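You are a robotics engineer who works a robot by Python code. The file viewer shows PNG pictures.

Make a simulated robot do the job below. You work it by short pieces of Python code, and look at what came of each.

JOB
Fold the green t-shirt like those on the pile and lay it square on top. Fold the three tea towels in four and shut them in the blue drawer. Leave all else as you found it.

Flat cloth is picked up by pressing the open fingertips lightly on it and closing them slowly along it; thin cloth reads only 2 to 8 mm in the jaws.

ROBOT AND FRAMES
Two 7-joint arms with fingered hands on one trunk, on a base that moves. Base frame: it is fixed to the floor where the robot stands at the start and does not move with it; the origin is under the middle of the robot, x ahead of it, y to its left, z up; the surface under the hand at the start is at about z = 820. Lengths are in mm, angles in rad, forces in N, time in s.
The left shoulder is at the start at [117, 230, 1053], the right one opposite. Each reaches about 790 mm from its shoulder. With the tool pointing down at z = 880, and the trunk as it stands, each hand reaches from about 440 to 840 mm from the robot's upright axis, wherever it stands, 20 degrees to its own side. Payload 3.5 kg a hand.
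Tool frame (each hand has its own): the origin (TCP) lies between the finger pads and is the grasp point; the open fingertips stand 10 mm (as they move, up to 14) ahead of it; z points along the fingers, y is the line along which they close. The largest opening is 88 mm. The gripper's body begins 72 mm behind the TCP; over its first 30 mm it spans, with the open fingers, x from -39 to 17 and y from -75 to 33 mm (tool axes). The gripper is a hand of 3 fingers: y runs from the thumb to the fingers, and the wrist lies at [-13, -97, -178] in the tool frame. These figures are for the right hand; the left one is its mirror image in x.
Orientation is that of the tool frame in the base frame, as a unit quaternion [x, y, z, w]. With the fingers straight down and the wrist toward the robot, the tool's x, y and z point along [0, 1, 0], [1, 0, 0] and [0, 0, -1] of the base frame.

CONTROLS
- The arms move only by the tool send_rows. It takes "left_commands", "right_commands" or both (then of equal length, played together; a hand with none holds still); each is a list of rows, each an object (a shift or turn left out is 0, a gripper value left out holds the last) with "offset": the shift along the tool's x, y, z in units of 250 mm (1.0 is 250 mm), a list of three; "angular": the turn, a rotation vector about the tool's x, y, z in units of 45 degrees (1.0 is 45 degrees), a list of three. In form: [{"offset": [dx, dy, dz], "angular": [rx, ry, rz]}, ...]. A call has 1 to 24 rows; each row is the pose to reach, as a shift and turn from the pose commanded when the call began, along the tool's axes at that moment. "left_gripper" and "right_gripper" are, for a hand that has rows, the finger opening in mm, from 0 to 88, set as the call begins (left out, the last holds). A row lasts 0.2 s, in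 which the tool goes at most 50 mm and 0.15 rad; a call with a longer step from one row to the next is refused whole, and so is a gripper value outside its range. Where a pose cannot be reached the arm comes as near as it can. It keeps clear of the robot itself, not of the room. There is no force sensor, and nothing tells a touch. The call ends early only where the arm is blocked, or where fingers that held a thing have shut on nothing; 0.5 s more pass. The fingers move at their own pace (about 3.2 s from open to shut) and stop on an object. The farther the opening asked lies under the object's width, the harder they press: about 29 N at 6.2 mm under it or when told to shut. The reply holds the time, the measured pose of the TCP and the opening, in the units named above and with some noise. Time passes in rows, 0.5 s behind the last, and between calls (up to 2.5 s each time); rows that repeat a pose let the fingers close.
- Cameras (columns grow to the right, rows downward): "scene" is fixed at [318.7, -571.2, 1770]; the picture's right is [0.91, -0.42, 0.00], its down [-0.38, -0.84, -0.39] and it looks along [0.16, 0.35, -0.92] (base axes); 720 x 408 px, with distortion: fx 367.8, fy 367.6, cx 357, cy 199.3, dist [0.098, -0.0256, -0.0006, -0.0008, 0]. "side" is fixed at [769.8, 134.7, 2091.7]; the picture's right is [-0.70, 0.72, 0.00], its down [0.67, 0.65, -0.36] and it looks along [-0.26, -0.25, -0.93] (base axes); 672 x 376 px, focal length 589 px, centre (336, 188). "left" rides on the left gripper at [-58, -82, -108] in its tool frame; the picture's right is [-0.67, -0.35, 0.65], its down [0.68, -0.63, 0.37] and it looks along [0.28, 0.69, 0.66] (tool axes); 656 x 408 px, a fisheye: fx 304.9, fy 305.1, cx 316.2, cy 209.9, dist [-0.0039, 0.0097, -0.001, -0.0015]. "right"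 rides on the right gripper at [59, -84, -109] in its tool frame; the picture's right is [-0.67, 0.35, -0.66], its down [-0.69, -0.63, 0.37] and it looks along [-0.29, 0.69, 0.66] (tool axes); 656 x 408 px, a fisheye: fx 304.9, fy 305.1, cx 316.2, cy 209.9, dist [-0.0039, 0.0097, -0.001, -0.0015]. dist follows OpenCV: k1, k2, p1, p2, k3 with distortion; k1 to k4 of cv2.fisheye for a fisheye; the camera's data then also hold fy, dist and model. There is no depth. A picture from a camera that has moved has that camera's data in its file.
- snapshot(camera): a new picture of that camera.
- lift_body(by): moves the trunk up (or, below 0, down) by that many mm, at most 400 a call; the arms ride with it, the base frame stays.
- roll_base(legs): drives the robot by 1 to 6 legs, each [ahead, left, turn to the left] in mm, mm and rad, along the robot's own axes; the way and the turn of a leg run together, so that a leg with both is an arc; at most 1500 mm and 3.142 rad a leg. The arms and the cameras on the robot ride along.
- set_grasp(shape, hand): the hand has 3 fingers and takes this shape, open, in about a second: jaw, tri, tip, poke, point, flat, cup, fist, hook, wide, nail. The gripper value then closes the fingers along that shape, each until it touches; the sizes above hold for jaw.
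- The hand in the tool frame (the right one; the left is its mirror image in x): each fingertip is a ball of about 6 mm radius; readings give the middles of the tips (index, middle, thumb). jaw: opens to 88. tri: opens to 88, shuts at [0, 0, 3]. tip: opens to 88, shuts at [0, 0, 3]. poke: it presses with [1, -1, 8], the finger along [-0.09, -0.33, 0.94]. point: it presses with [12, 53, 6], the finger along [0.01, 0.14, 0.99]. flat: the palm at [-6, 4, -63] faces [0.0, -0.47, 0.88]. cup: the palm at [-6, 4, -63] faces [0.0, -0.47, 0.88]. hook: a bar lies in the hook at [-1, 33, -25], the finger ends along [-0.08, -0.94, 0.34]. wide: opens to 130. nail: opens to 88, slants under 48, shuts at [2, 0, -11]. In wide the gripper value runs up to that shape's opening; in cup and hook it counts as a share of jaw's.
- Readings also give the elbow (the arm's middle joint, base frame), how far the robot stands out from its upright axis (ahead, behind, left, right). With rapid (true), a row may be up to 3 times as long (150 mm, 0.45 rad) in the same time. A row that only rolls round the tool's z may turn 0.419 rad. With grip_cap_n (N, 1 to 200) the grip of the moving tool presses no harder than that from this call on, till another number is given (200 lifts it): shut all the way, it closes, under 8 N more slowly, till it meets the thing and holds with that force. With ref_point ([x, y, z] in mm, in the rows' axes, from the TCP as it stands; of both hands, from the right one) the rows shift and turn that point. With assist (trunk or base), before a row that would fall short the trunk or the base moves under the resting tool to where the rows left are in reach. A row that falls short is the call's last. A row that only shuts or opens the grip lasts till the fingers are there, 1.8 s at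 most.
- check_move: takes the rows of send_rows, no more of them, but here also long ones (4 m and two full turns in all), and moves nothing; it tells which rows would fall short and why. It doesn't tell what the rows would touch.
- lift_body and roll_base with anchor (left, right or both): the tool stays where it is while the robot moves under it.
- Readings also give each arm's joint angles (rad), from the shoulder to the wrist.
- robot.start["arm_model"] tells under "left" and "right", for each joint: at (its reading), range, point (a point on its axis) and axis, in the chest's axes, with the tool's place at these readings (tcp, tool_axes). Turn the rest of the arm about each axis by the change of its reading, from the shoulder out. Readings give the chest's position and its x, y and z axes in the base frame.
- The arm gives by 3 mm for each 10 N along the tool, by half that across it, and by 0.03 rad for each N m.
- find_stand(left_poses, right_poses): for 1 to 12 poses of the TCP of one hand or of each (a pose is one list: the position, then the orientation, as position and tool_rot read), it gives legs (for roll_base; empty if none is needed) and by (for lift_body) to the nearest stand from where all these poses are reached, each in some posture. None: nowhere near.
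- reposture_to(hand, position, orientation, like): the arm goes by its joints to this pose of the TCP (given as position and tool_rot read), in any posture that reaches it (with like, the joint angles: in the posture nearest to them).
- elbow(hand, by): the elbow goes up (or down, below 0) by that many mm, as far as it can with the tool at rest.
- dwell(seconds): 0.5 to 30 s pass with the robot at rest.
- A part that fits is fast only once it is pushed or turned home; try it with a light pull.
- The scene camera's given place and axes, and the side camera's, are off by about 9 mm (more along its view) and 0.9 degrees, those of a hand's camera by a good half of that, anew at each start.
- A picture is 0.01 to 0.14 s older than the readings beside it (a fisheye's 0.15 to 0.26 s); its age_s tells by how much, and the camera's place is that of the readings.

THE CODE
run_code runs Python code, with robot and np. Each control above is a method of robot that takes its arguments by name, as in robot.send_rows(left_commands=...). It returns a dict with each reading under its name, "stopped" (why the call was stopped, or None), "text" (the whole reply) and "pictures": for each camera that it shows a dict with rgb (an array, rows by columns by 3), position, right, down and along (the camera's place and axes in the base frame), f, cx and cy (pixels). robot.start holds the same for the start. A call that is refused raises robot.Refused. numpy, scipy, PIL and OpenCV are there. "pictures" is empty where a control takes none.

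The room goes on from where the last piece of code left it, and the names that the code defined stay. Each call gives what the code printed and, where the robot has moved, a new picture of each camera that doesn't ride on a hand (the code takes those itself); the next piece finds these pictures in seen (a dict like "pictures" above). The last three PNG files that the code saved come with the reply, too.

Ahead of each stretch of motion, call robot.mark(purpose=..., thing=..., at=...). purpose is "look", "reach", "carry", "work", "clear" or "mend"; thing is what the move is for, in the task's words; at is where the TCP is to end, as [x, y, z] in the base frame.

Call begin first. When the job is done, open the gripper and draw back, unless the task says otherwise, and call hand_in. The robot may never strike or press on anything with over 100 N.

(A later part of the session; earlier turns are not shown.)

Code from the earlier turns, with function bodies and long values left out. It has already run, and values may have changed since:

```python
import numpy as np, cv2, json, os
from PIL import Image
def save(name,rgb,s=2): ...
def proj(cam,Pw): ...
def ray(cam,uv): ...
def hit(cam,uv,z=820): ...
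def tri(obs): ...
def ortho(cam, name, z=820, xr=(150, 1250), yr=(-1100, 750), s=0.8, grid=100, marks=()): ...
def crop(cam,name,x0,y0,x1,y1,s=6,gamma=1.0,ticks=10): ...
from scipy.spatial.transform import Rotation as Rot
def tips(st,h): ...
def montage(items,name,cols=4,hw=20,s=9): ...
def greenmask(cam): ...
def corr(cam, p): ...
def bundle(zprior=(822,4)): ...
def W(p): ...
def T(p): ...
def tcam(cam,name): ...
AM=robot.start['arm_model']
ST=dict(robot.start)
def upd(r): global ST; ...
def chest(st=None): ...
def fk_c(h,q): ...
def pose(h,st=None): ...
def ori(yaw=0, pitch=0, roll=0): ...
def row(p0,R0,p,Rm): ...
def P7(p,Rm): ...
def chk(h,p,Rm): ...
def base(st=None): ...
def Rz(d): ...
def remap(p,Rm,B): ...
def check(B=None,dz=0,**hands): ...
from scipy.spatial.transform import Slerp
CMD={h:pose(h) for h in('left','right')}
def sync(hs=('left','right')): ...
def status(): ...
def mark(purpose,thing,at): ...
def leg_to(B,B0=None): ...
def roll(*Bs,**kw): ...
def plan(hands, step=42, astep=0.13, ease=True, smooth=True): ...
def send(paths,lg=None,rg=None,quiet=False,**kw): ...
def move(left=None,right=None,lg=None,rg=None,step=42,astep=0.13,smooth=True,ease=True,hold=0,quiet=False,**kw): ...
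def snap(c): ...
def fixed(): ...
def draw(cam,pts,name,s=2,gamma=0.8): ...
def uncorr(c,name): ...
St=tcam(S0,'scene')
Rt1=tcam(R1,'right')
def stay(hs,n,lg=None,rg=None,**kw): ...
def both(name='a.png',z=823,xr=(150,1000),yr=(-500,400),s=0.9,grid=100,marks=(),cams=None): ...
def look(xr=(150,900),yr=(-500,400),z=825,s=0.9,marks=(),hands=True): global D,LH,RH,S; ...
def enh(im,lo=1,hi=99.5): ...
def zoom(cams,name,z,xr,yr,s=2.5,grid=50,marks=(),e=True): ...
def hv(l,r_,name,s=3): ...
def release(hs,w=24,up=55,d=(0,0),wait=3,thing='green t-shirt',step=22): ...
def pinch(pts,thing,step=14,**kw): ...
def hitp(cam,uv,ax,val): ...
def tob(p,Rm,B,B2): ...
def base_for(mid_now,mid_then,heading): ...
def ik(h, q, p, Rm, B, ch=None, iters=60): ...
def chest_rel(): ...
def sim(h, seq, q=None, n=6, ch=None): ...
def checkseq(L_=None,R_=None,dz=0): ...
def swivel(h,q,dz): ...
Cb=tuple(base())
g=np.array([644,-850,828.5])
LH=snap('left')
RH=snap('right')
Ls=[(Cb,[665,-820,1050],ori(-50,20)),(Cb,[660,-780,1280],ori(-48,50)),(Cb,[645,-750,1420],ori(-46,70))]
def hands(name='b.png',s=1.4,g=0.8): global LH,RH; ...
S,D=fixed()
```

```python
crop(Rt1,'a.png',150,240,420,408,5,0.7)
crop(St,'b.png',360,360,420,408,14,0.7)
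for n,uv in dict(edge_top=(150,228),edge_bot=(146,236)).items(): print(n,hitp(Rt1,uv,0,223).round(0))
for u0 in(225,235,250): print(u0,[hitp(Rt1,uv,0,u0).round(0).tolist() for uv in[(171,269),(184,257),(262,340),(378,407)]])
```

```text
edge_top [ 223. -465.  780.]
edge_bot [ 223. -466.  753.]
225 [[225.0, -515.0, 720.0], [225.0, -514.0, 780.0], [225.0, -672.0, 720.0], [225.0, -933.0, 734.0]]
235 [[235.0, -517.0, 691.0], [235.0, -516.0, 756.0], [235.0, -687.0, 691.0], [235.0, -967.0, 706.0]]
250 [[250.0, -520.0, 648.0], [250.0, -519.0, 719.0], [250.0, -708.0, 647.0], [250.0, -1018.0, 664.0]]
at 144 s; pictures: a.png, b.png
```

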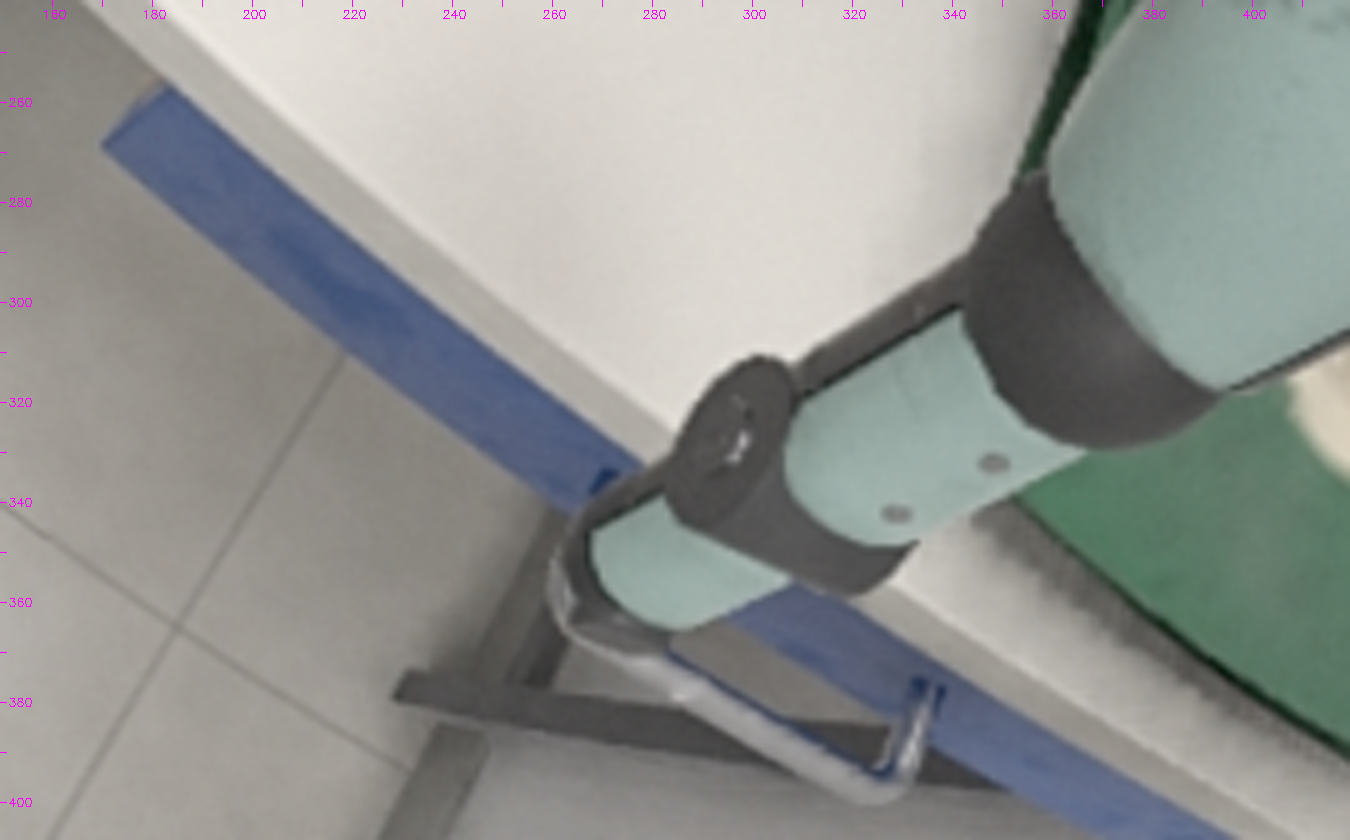

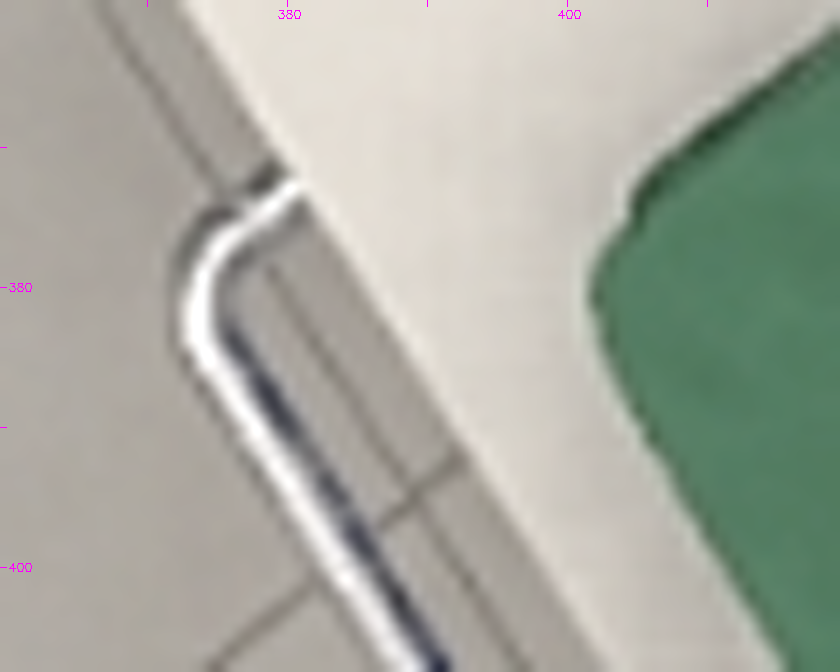

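```python
mark('carry','blue tea towel',[655,-750,1470])
r=upd(robot.lift_body(by=55));sync();status();print(chest_rel()[0])
F=(-150,-280,-20)
Rs=[(F,[300,-680,1000],ori(0,20)),(F,[130,-752,850],ori(0,42)),(F,[165,-752,775],ori(0,45)),(F,[196,-752,742],ori(0,45)),(F,[50,-752,742],ori(0,45)),(F,[-110,-752,742],ori(0,45)),(F,[-140,-752,790],ori(0,45))]
print(checkseq(None,Rs));sim('right',Rs)
print(tob(*CMD['left'],base(),F)[0])
```

```text
t=145.2 base=[ -27.5 -426.3  -35.8] stopped=None
 l p=[ 660.1 -753.5 1472.1] err=[0. 0. 0.] rot_err=0.000 w=0.0 elbow=[ 407. -459. 1223.] q=[ 2.31  0.54 -0.2   0.56  0.62 -0.8   0.36]
 r p=[ 491.8 -895.  1032. ] err=[0. 0. 0.] rot_err=0.000 w=38.5 elbow=[ 131. -909. 1091.] q=[ 1.84  0.7  -0.82  1.07  1.84 -1.67  0.62]
[ 6.11526389e+01 -5.69876798e-01  1.04180000e+03]
every row is in reach
r [ 300 -680 1000] e=0 elbow [ -91. -842. 1065.] v -842..-743 zmin 1055 wrist [ 143. -691. 1136.] [ 1.19  1.51 -0.52  2.19  1.49 -1.21  1.12]
r [ 130 -752  850] e=19 elbow [-232. -801. 1149.] v -840..-797 zmin 1083 wrist [ -66. -763.  917.] [ 1.12  2.12 -1.78  2.43 -1.19 -0.9   2.98]
r [ 165 -752  775] e=6 elbow [-167. -839. 1075.] v -839..-810 zmin 1075 wrist [ -34. -763.  832.] [ 1.05  1.77 -1.81  2.21 -1.07 -1.14  2.98]
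r [ 196 -752  742] e=0 elbow [-140. -844. 1038.] v -844..-840 zmin 1038 wrist [  -3. -763.  799.] [ 1.    1.61 -1.73  2.08 -1.02 -1.13  2.97]
r [  50 -752  742] e=52 elbow [-246. -821. 1064.] v -843..-821 zmin 1042 wrist [-149. -764.  799.] [-0.41  1.73 -0.61  2.16 -1.36 -1.26  2.98]
r [-110 -752  742] e=146 elbow [-303. -790. 1088.] v -805..-790 zmin 1063 wrist [-309. -763.  802.] [-1.08  1.62 -0.32  1.98 -1.57 -1.68  2.98]
r [-140 -752  790] e=205 elbow [-225. -817. 1112.] v -817..-792 zmin 1094 wrist [-338. -763.  853.] [-1.06  1.94 -0.67  2.05 -1.15 -2.26  2.98]
[ 600.69921942 -407.60302489 1472.1       ]
at 146 s; pictures: scene, side
```

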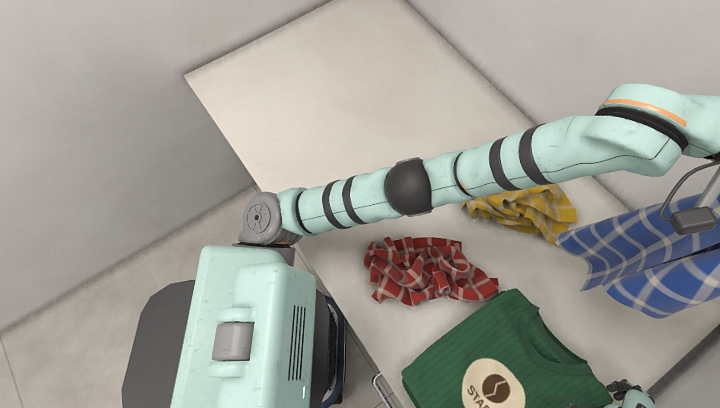

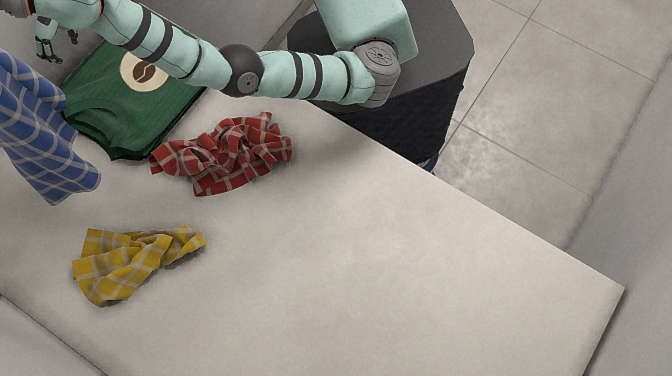

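```python
def simq(h,seq,q=None,n=5,ch=None,start=None):
    q=np.array(ST[h+'_joint angles'] if q is None else q);Bp,pp,Rp=start or (base(),*CMD[h]);ch=ch or chest_rel()
    rg=np.array(AM[h]['range']);E=0;M=9;tv=0;el=[];Q=[]
    for B,p,Rm in seq:
        pp,Rp=tob(pp,Rp,Bp,B);sl=Slerp([0,1],Rot.from_matrix([Rp,Rm]))
        for t in np.linspace(0,1,n+1)[1:]:
            q2,e,pts=ik(h,q,pp+(np.asarray(p)-pp)*t,sl([t]).as_matrix()[0],B,ch,iters=25);tv+=np.abs(q2-q).sum();q=q2
            E=max(E,e);M=min(M,(q-rg[:,0]).min(),(rg[:,1]-q).min());el.append(pts[3]);Q.append(q)
        Bp,pp,Rp=B,np.asarray(p,float),Rm
    el=np.array(el);return dict(E=E,M=M,tv=tv,vmin=el[:,1].min(),vmax=el[:,1].max(),zmin=el[:,2].min(),q=q,Q=np.array(Q))
res=[]
for ub,vb,hd in[(-330,-300,-20),(-400,-330,-15),(-300,-270,-35),(-200,-250,-45),(-420,-380,-5)]:
  for yaw,pit in[(0,25),(0,45),(-20,25),(-20,45),(0,5)]:
    F=(ub,vb,hd);o=ori(yaw,pit)
    s=simq('right',[(F,[150,-745,900],o),(F,[196,-752,742],o),(F,[50,-752,742],o),(F,[-100,-752,742],o)],n=4)
    print(F,yaw,pit,'E %.0f M %.2f tv %.1f v %.0f z %.0f'%(s['E'],s['M'],s['tv'],s['vmin'],s['zmin']),s['q'].round(1),tob(*CMD['left'],base(),F)[0][:2].round())
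```

```text
(-330, -300, -20) 0 25 E 0 M 0.17 tv 11.0 v -861 z 892 [-0.6  1.2  0.2  2.3  0.2 -0.2  0.9] [ 421. -428.]
(-330, -300, -20) 0 45 E 0 M 0.32 tv 11.5 v -852 z 821 [-0.6  0.8  0.2  2.2 -0.1  0.3  0.7] [ 421. -428.]
(-330, -300, -20) -20 25 E 16 M 0.02 tv 11.2 v -858 z 912 [-0.1  1.8 -0.6  2.5 -0.4 -1.2  2.5] [ 421. -428.]
(-330, -300, -20) -20 45 E 0 M 0.15 tv 12.2 v -849 z 855 [-0.4  1.4 -0.5  2.4 -0.9 -1.2  2.5] [ 421. -428.]
(-330, -300, -20) 0 5 E 0 M 0.09 tv 12.5 v -860 z 931 [-0.1  2.1 -0.5  2.4 -0.3 -0.5  2.3] [ 421. -428.]
(-400, -330, -15) 0 25 E 0 M 0.14 tv 10.7 v -878 z 893 [-0.5  1.2  0.1  2.4  0.1 -0.4  1.2] [ 359. -392.]
(-400, -330, -15) 0 45 E 0 M 0.28 tv 11.2 v -866 z 814 [-0.5  0.7  0.1  2.2 -0.2  0.   0.9] [ 359. -392.]
(-400, -330, -15) -20 25 E 22 M 0.02 tv 10.3 v -887 z 917 [ 0.1  1.6 -0.8  2.5 -0.1 -1.3  2.3] [ 359. -392.]
(-400, -330, -15) -20 45 E 0 M 0.13 tv 11.4 v -863 z 863 [-0.1  1.4 -0.7  2.4 -0.7 -1.4  2.4] [ 359. -392.]
(-400, -330, -15) 0 5 E 0 M 0.10 tv 10.3 v -890 z 934 [-0.   1.9 -0.4  2.4  0.3 -0.6  1.7] [ 359. -392.]
(-300, -270, -35) 0 25 E 0 M 0.28 tv 9.2 v -815 z 872 [-0.1  1.4 -0.2  2.2  0.7 -0.2  0.5] [ 392. -588.]
(-300, -270, -35) 0 45 E 0 M 0.42 tv 10.0 v -811 z 830 [-0.2  1.2 -0.2  2.1  0.5  0.3  0.3] [ 392. -588.]
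(-300, -270, -35) -20 25 E 0 M 0.11 tv 10.0 v -816 z 886 [ 0.1  1.5 -0.5  2.4 -0.1 -0.8  1.8] [ 392. -588.]
(-300, -270, -35) -20 45 E 0 M 0.25 tv 11.4 v -812 z 817 [-0.2  1.  -0.2  2.3 -0.9 -0.4  1.9] [ 392. -588.]
(-300, -270, -35) 0 5 E 0 M 0.24 tv 7.6 v -814 z 913 [ 0.4  1.6 -0.5  2.3  1.1 -0.6  0.6] [ 392. -588.]
(-200, -250, -45) 0 25 E 0 M 0.33 tv 9.7 v -794 z 862 [ 0.3  1.7 -0.8  2.2  1.1  0.3 -0. ] [ 426. -683.]
(-200, -250, -45) 0 45 E 0 M 0.49 tv 10.1 v -793 z 854 [ 0.1  1.6 -0.7  2.   0.7  0.7 -0.1] [ 426. -683.]
(-200, -250, -45) -20 25 E 0 M 0.17 tv 10.4 v -796 z 871 [-0.2  1.4 -0.2  2.3 -0.1 -0.4  1.5] [ 426. -683.]
(-200, -250, -45) -20 45 E 0 M 0.31 tv 11.1 v -795 z 799 [-0.3  0.9 -0.   2.2 -0.6  0.1  1.2] [ 426. -683.]
(-200, -250, -45) 0 5 E 0 M 0.27 tv 7.8 v -795 z 902 [ 0.3  1.6 -0.5  2.2  1.4 -0.5  0.1] [ 426. -683.]
(-420, -380, -5) 0 25 E 2 M 0.02 tv 12.0 v -920 z 915 [-0.7  1.2  0.1  2.5 -0.3 -0.6  1.7] [ 338. -309.]
(-420, -380, -5) 0 45 E 0 M 0.18 tv 13.1 v -913 z 829 [-0.6  0.5  0.2  2.3 -0.9  0.1  1.4] [ 338. -309.]
(-420, -380, -5) -20 25 E 78 M 0.02 tv 10.6 v -930 z 939 [ 0.1  1.7 -0.9  2.5 -0.1 -1.7  2.5] [ 338. -309.]
(-420, -380, -5) -20 45 E 0 M 0.05 tv 11.6 v -917 z 893 [-0.   1.4 -1.   2.5 -0.6 -1.8  2.6] [ 338. -309.]
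(-420, -380, -5) 0 5 E 41 M 0.02 tv 11.1 v -928 z 953 [-0.   2.1 -0.6  2.5 -0.  -0.8  2.3] [ 338. -309.]
at 146 s; pictures: none, as the robot has not moved
```

```python
F=(-320,-290,-25)
mark('carry','blue tea towel',tob(*CMD['left'],base(),F)[0])
roll(F)
Cb=tuple(base());o=ori(0,35)
Rs=[(Cb,[185,-700,960],ori(3,15)),(Cb,[135,-748,830],o)]
print(checkseq(None,Rs+[(Cb,[196,-752,742],o),(Cb,[50,-752,742],o),(Cb,[-110,-752,742],o)]));sim('right',Rs+[(Cb,[196,-752,742],o),(Cb,[50,-752,742],o),(Cb,[-110,-752,742],o)])
S,D=fixed();hands()
RHa=RH
```

```text
t=148.5 base=[-316.3 -292.5  -24.7] stopped=None
 l p=[ 417.7 -480.5 1473.3] err=[0. 0. 0.] rot_err=0.000 w=0.0 elbow=[ 113. -240. 1224.] q=[ 2.31  0.54 -0.2   0.55  0.63 -0.8   0.36]
 r p=[ 280.1 -651.6 1033.9] err=[0. 0. 0.] rot_err=0.000 w=38.5 elbow=[ -71. -734. 1091.] q=[ 1.84  0.7  -0.82  1.08  1.84 -1.67  0.62]
every row is in reach
r [ 185 -700  960] e=0 elbow [-204. -836. 1018.] v -836..-761 zmin 1018 wrist [  42. -719. 1109.] [ 1.34  1.14 -0.68  1.87  1.48 -1.29  0.89]
r [ 135 -748  830] e=0 elbow [-330. -828.  908.] v -845..-828 zmin 908 wrist [ -51. -759.  920.] [ 0.59  1.14 -0.43  2.03  0.62 -0.6   0.87]
r [ 196 -752  742] e=0 elbow [-275. -796.  858.] v -823..-796 zmin 858 wrist [  10. -763.  832.] [ 0.7   0.89 -0.58  1.66  0.47 -0.4   0.71]
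r [  50 -752  742] e=0 elbow [-419. -793.  874.] v -800..-793 zmin 857 wrist [-136. -763.  832.] [ 0.17  1.07 -0.29  2.07  0.36 -0.34  0.77]
r [-110 -752  742] e=0 elbow [-558. -734.  947.] v -787..-734 zmin 883 wrist [-296. -763.  832.] [-0.56  1.09  0.12  2.26  0.19  0.05  0.67]
at 150 s; pictures: scene, side, b.png
```

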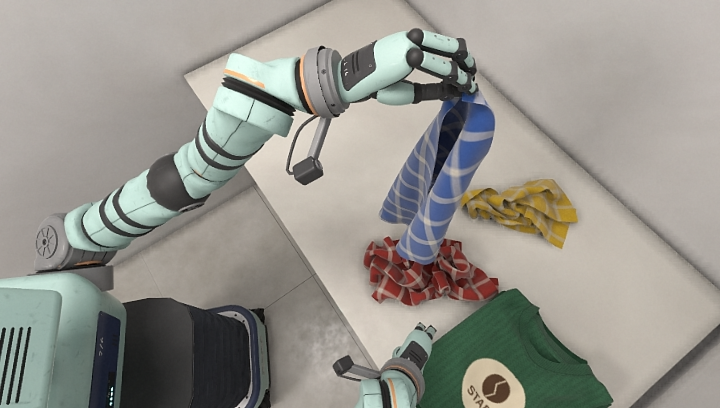

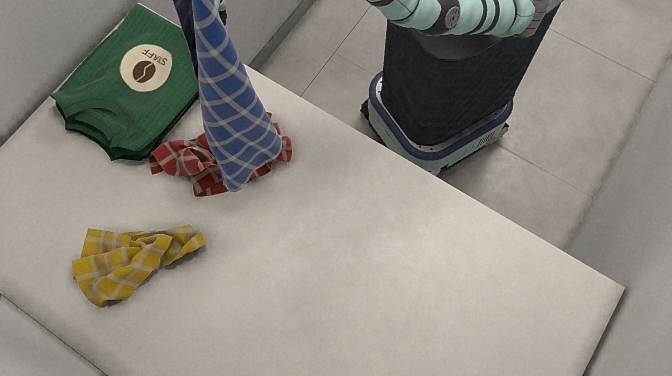

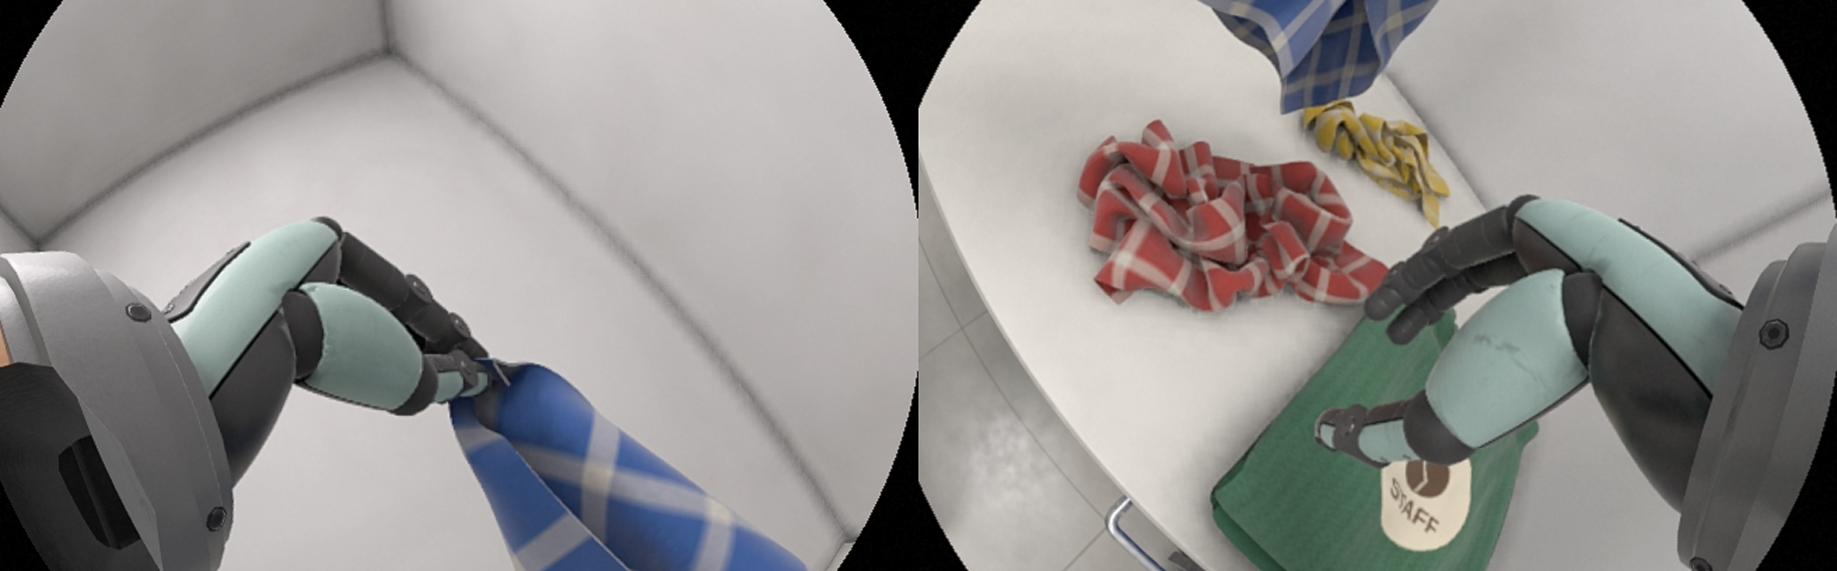

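```python
mark('reach','blue drawer',[196,-752,742])
move(right=[([185,-700,950],ori(3,15)),([140,-748,800],ori(0,38))],rg=36)
RH=snap('right');RHb=RH
crop(RH,'a.png',0,0,656,408,2,0.8,ticks=20)
```

```text
rows 9
t=152.9 base=[-316.3 -292.6  -24.7] stopped=None
 l p=[ 416.8 -481.4 1473.3] err=[-0.9 -0.9  0. ] rot_err=0.002 w=0.0 elbow=[ 113. -240. 1224.] q=[ 2.31  0.54 -0.2   0.55  0.63 -0.8   0.35]
 r p=[ 139.9 -747.4  800.4] err=[-0.1  0.6  0.4] rot_err=0.002 w=36.1 elbow=[-331. -811.  875.] q=[ 0.54  1.02 -0.41  1.96  0.5  -0.51  0.81]
at 153 s; pictures: scene, side, a.png
```

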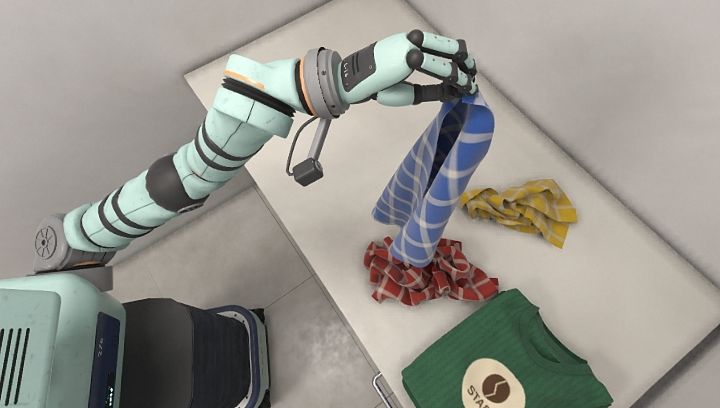

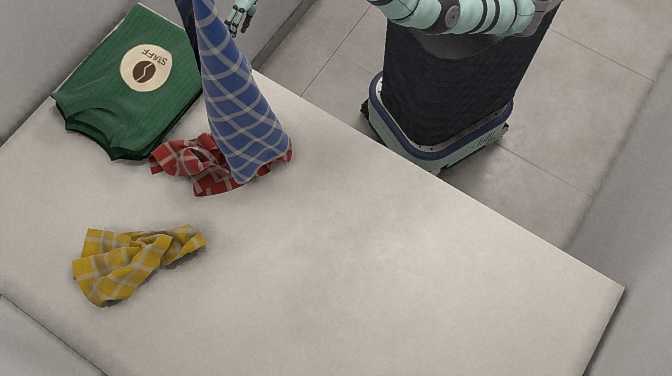

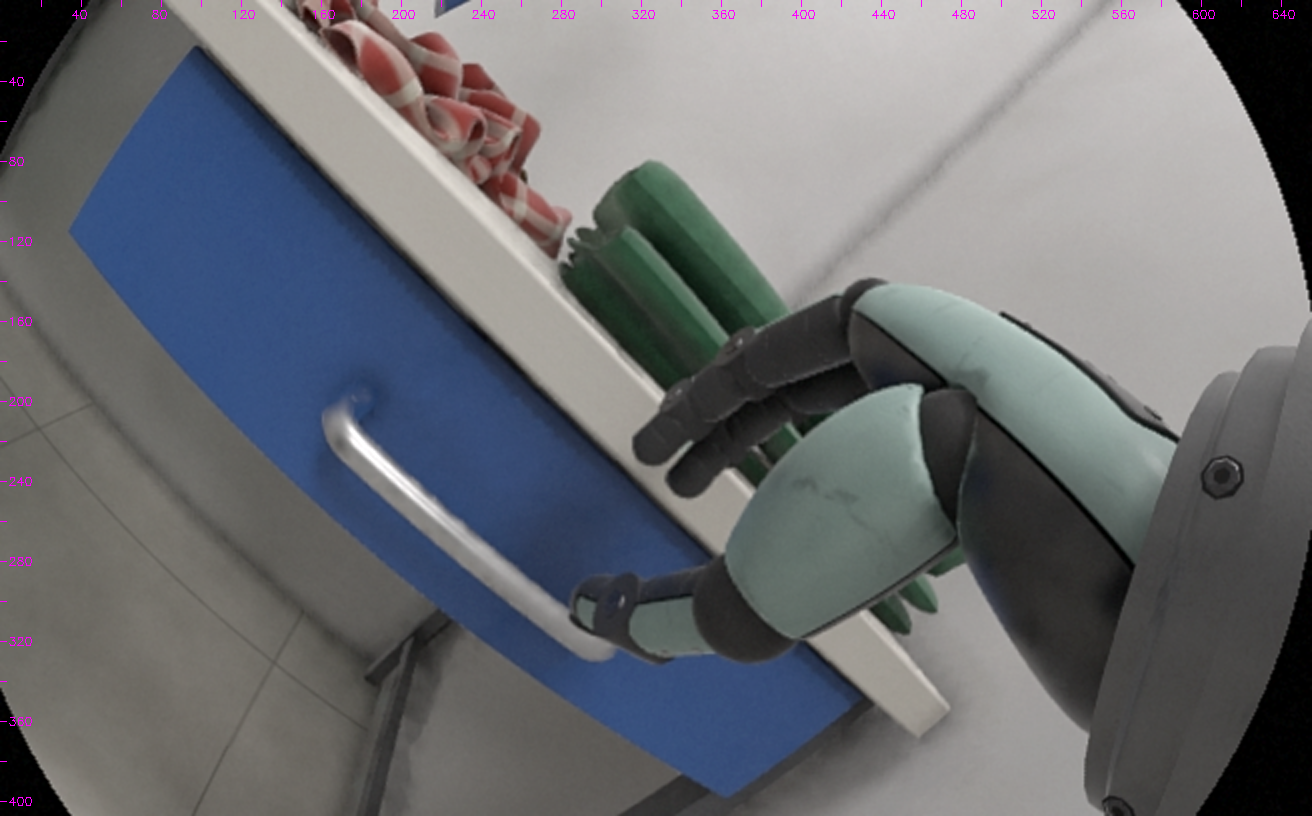

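```python
def line_v(obs):
    A=[];b=[]
    for cam,uv in obs:
        d=ray(cam,uv);p=cam['position'];n=np.array([d[2],-d[0]]);n/=np.linalg.norm(n);A.append(n);b.append(n@p[[0,2]])
    x=np.linalg.lstsq(np.array(A),np.array(b),rcond=None)[0];return x.round(1),(np.array(A)@x-b).round(1)
print('bar',line_v([(RHb,(200,244)),(RHb,(250,286)),(St,(381.5,395)),(St,(387.5,404)),(Rt1,(295,382.5)),(Rt1,(315,392))]))
print('front bottom edge',line_v([(RHb,(34.5,115.5)),(RHb,(364,399)),(Rt1,(170.5,268.5)),(Rt1,(240,325.5))]))
print('BL',tri([(RHb,(34.5,115.5)),(Rt1,(170.5,268.5))]))
for uv in[(34.5,115.5),(97,23),(364,399),(432,350),(180,199)]: print(uv,hitp(RHb,uv,0,237).round(0))
for uv in[(167,212),(297,324)]: print(uv,hitp(RHb,uv,0,196).round(0))
print('slab',hitp(RHb,(250,172),0,223).round(0),hitp(RHb,(250,115),0,223).round(0))
```

```text
bar (array([193.8, 740.8]), array([ 0.1,  0.6,  0.7,  1.4, -2.4, -0.1]))
front bottom edge (array([234.8, 689.4]), array([ 0.2, -0.2,  0.8, -0.8]))
BL (array([ 235.93472701, -516.51081209,  688.87270986]), [0.1315212667158873, 0.13152126671590664])
(34.5, 115.5) [ 237. -516.  688.]
(97, 23) [ 237. -515.  787.]
(364, 399) [ 237. -970.  688.]
(432, 350) [ 237. -972.  788.]
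(180, 199) [ 237. -675.  737.]
(167, 212) [ 196. -677.  741.]
(297, 324) [ 196. -800.  740.]
slab [ 223. -700.  794.] [ 223. -671.  822.]
at 153 s; pictures: none, as the robot has not moved
```

```python
status()
print(CMD)
import inspect
hands()
```

```text
t=152.9 base=[-316.3 -292.6  -24.7] stopped=None
 l p=[ 416.8 -481.4 1473.3] err=[-0.9 -0.9  0. ] rot_err=0.002 w=0.0 elbow=[ 113. -240. 1224.] q=[ 2.31  0.54 -0.2   0.55  0.63 -0.8   0.35]
 r p=[ 139.9 -747.4  800.4] err=[-0.1  0.6  0.4] rot_err=0.002 w=36.1 elbow=[-331. -811.  875.] q=[ 0.54  1.02 -0.41  1.96  0.5  -0.51  0.81]
{'left': (array([ 417.6842642 , -480.48211771, 1473.3       ]), array([[ 0.5722753 ,  0.2850857 ,  0.76891295],
       [ 0.82005214, -0.19444664, -0.5382425 ],
       [-0.0039327 ,  0.9385716 , -0.34506215]])), 'right': (array([ 140., -748.,  800.]), array([[ 2.08166817e-16,  7.88010754e-01,  6.15661475e-01],
       [ 1.00000000e+00, -1.24900090e-16, -1.66533454e-16],
       [-5.55111512e-17,  6.15661475e-01, -7.88010754e-01]]))}
at 153 s; pictures: b.png
```

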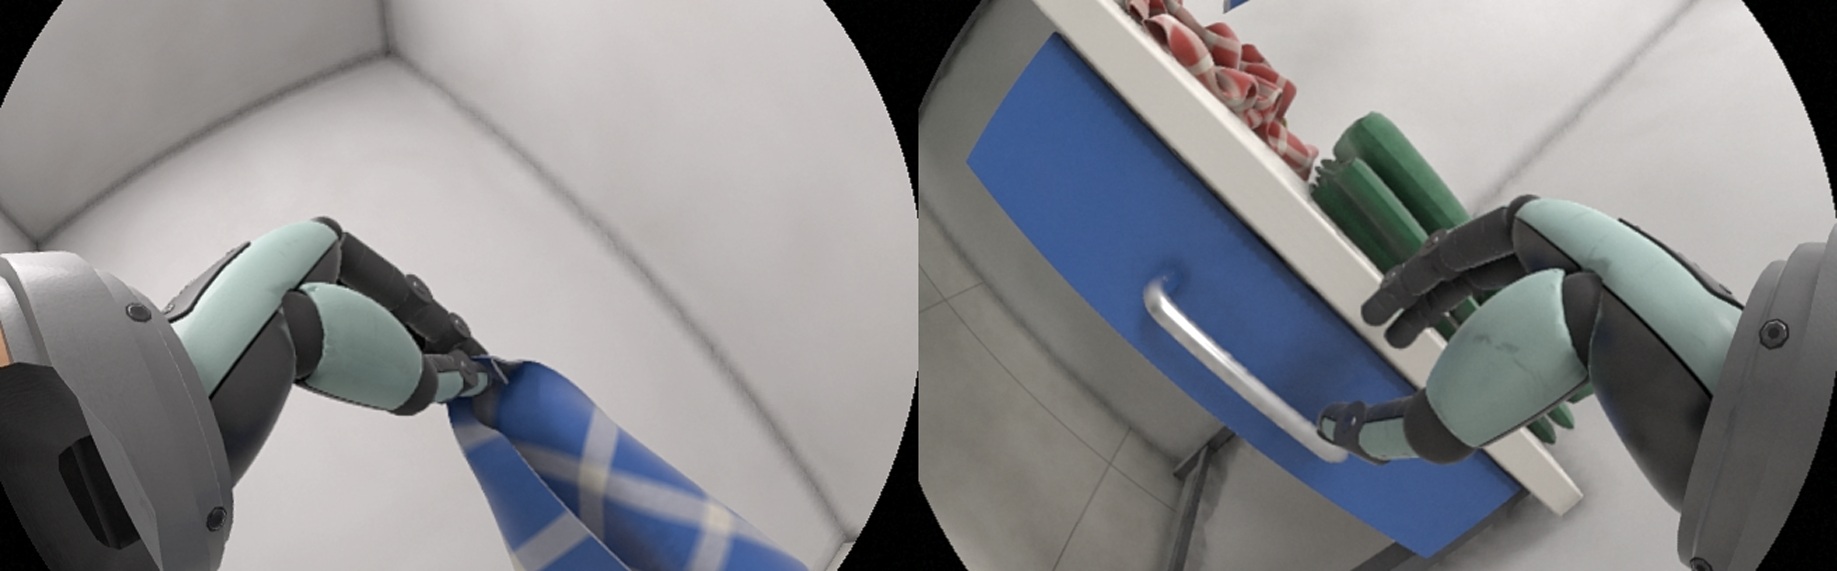

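```python
mark('reach','blue drawer',(196,-745,738.5))
move(right=[((196,-745,738.5),None)],step=30)
hands()
print(T(np.array(tips(ST,'right'))) if False else [T(np.array(t)).round(1) for t in tips(ST,'right')])
```

```text
rows 4
t=154.6 base=[-316.3 -292.6  -24.7] stopped=None
 l p=[ 416.1 -481.4 1473.8] err=[-1.6 -0.9  0.5] rot_err=0.002 w=0.0 elbow=[ 113. -240. 1224.] q=[ 2.31  0.54 -0.2   0.55  0.63 -0.8   0.35]
 r p=[ 195.4 -744.2  738.9] err=[-0.6  0.8  0.4] rot_err=0.002 w=35.7 elbow=[-278. -783.  840.] q=[ 0.66  0.82 -0.53  1.66  0.39 -0.36  0.7 ]
[array([ 215.4, -739. ,  751.3]), array([ 215.8, -752.7,  750.5]), array([ 177.8, -744.5,  722.4])]
at 155 s; pictures: scene, side, b.png
```

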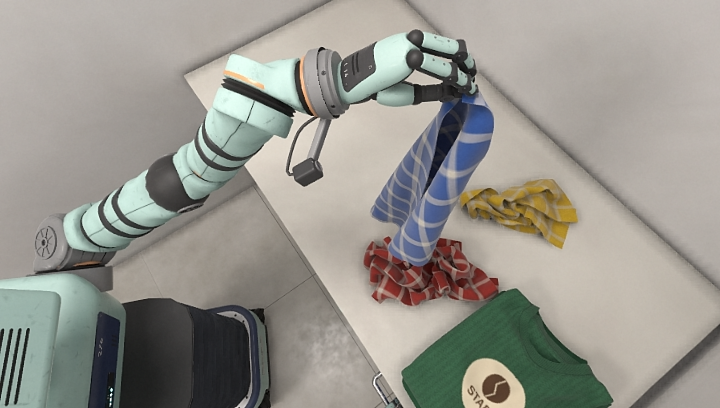

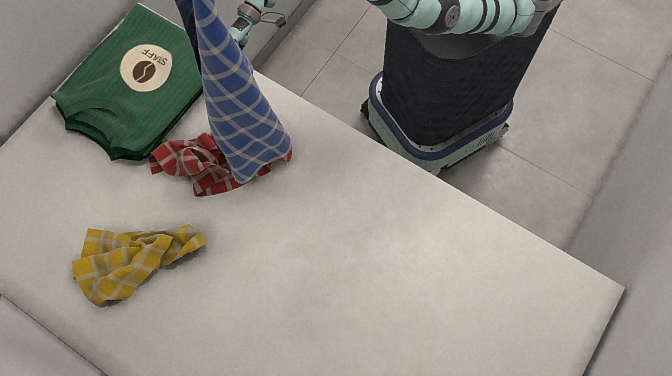

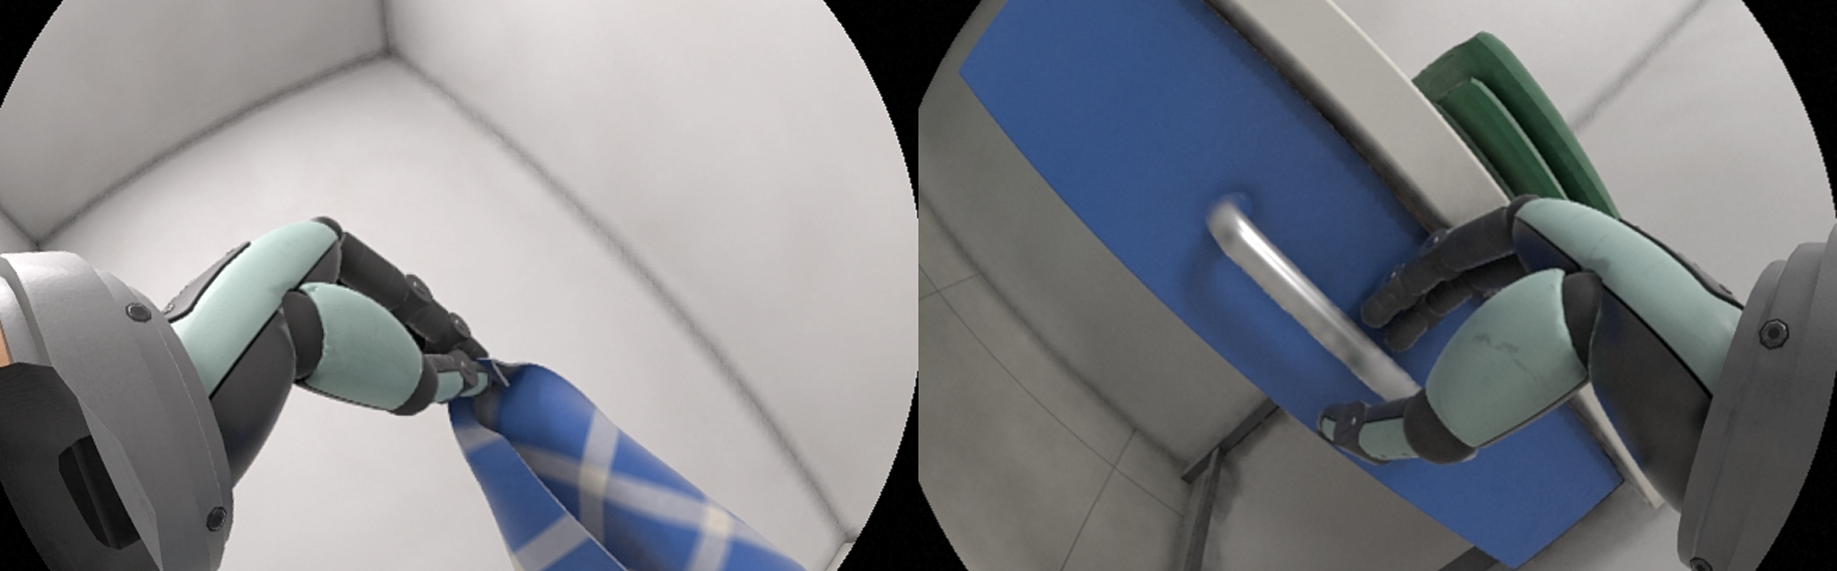

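```python
for v in (-680,-700,-720,-745):
    print(v, proj(RH,np.array([[194,v,741.]])))
crop(RH,'a.png',180,100,420,360,4,0.8)
```

```text
-680 [[222.55984676 161.73706391]]
-700 [[255.8528882  194.29753641]]
-720 [[288.30564959 225.39744085]]
-745 [[325.77838827 260.55277116]]
at 155 s; pictures: a.png
```

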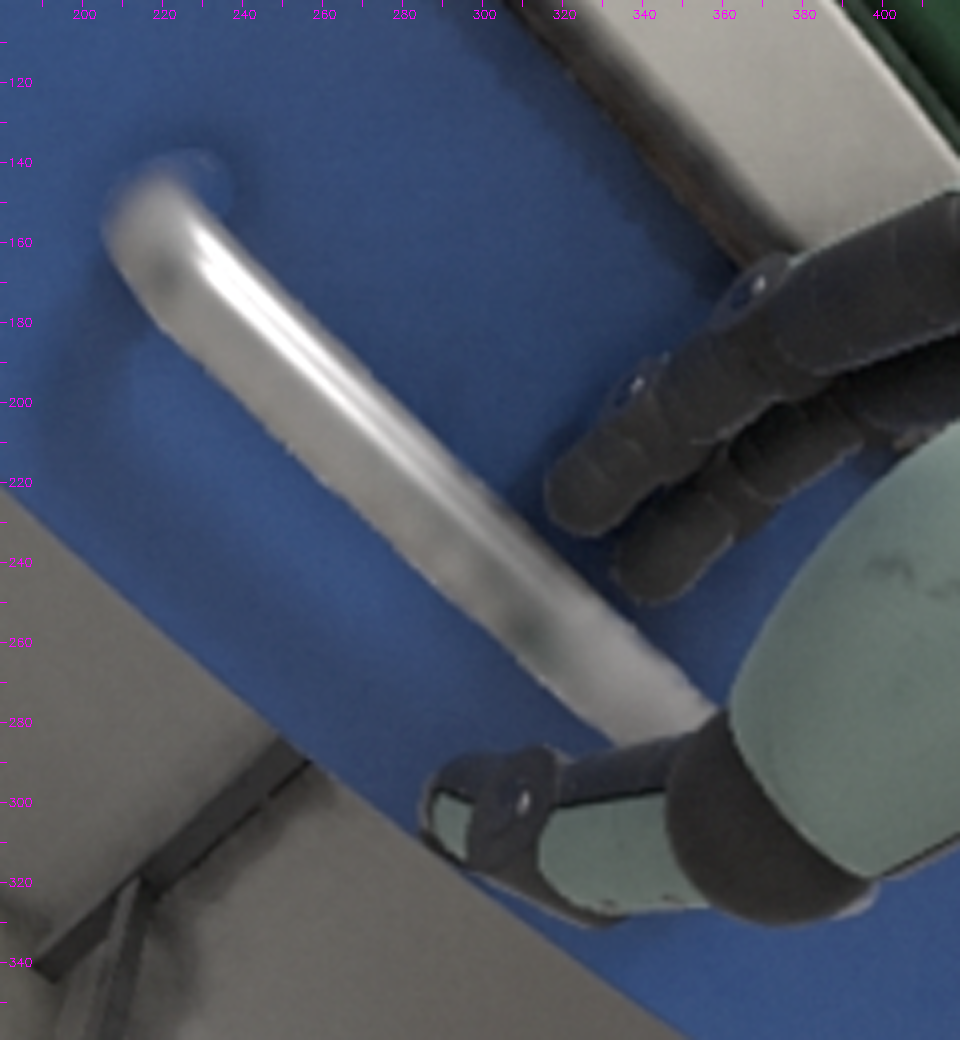

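```python
mark('work','blue drawer',(-4,-745,738.5))
stay(['right'],1,rg=0)
move(right=[((-4,-745,738.5),None)],step=24)
look((-200,500),(-1050,-400),z=788,s=1.0)
```

```text
rows 1
t=157.4 base=[-316.2 -292.5  -24.7] stopped=None
 l p=[ 419.  -481.9 1472.9] err=[ 1.4 -1.4 -0.4] rot_err=0.002 w=0.0 elbow=[ 113. -239. 1224.] q=[ 2.31  0.54 -0.2   0.56  0.63 -0.8   0.36]
 r p=[ 198.6 -744.6  733.9] err=[ 2.6  0.4 -4.6] rot_err=0.007 w=1.9 elbow=[-277. -782.  839.] q=[ 0.66  0.82 -0.53  1.65  0.39 -0.36  0.69]
rows 10
t=159.7 base=[-316.3 -292.5  -24.7] stopped=None
 l p=[ 419.  -481.6 1472.6] err=[ 1.3 -1.1 -0.7] rot_err=0.004 w=0.0 elbow=[ 113. -239. 1224.] q=[ 2.31  0.54 -0.2   0.56  0.63 -0.8   0.36]
 r p=[   1.  -744.2  733.5] err=[ 5.   0.8 -5. ] rot_err=0.005 w=0.8 elbow=[-472. -763.  869.] q=[-0.06  1.   -0.16  2.15  0.27 -0.22  0.69]
at 160 s; pictures: scene, side, a.png, b.png
```

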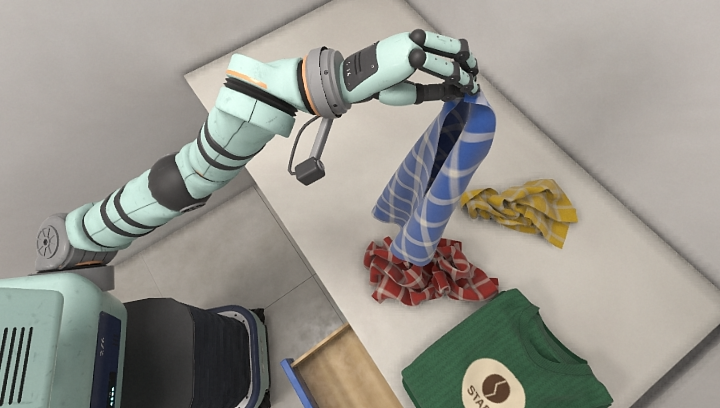

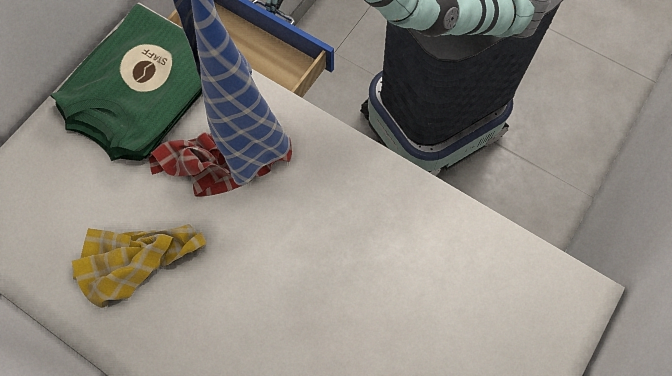

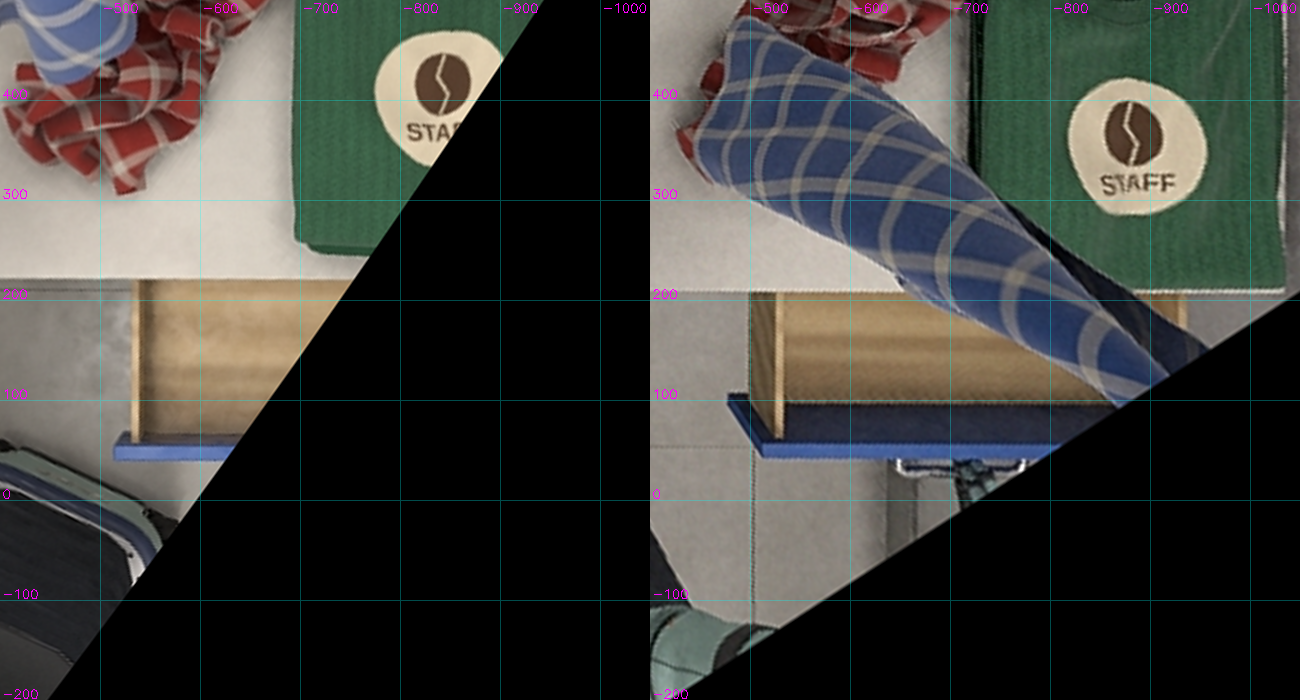

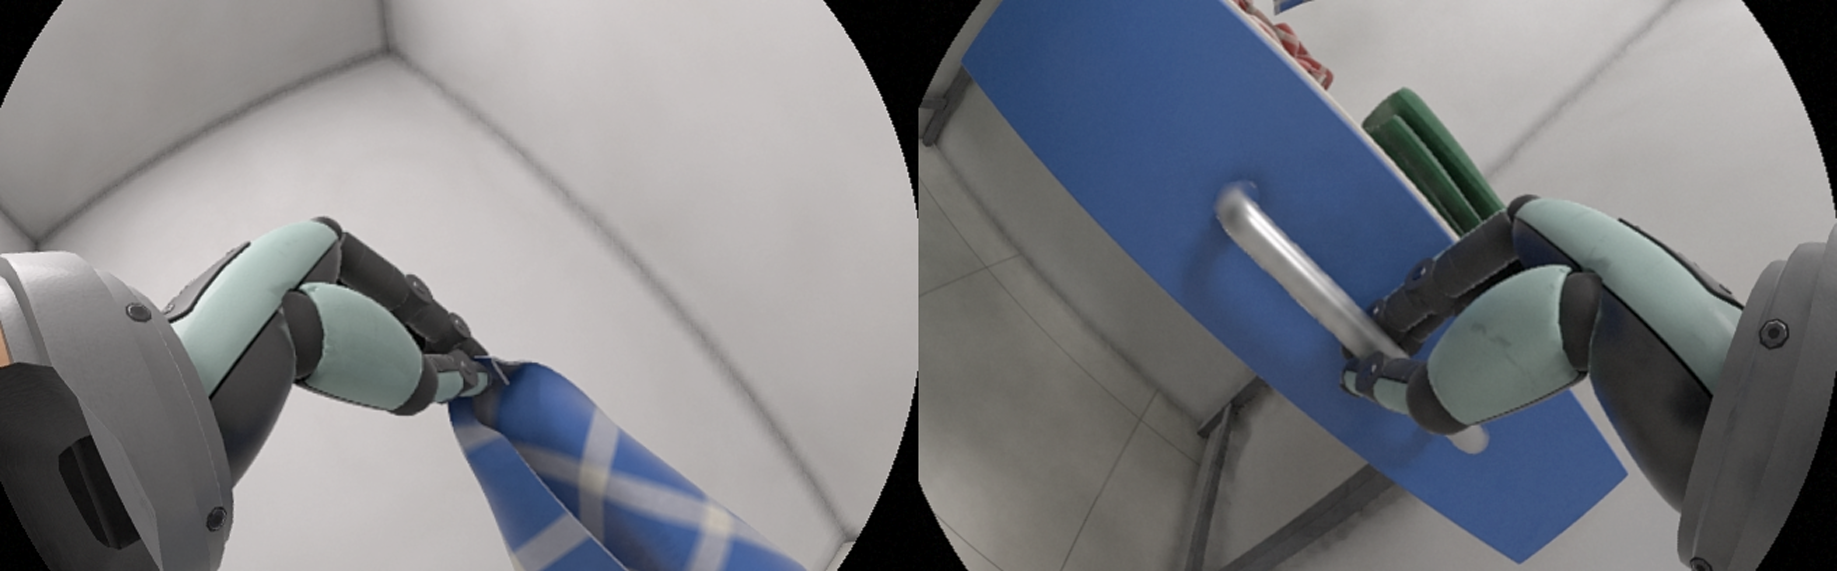

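```python
mark('work','blue drawer',(-94,-745,736.5))
r=move(right=[((-94,-745,736.5),None)],step=12)
look((-200,500),(-1050,-400),z=780,s=1.0)
```

```text
rows 9
t=162.0 base=[-316.3 -292.6  -24.7] stopped=None
 l p=[ 418.7 -481.4 1472.4] err=[ 1.  -0.9 -0.9] rot_err=0.004 w=0.0 elbow=[ 113. -240. 1224.] q=[ 2.31  0.54 -0.2   0.55  0.63 -0.8   0.35]
 r p=[ -89.7 -743.9  733. ] err=[ 4.3  1.1 -3.5] rot_err=0.005 w=0.8 elbow=[-548. -729.  914.] q=[-0.45  1.02  0.04  2.24  0.19  0.02  0.61]
at 162 s; pictures: scene, side, a.png, b.png
```

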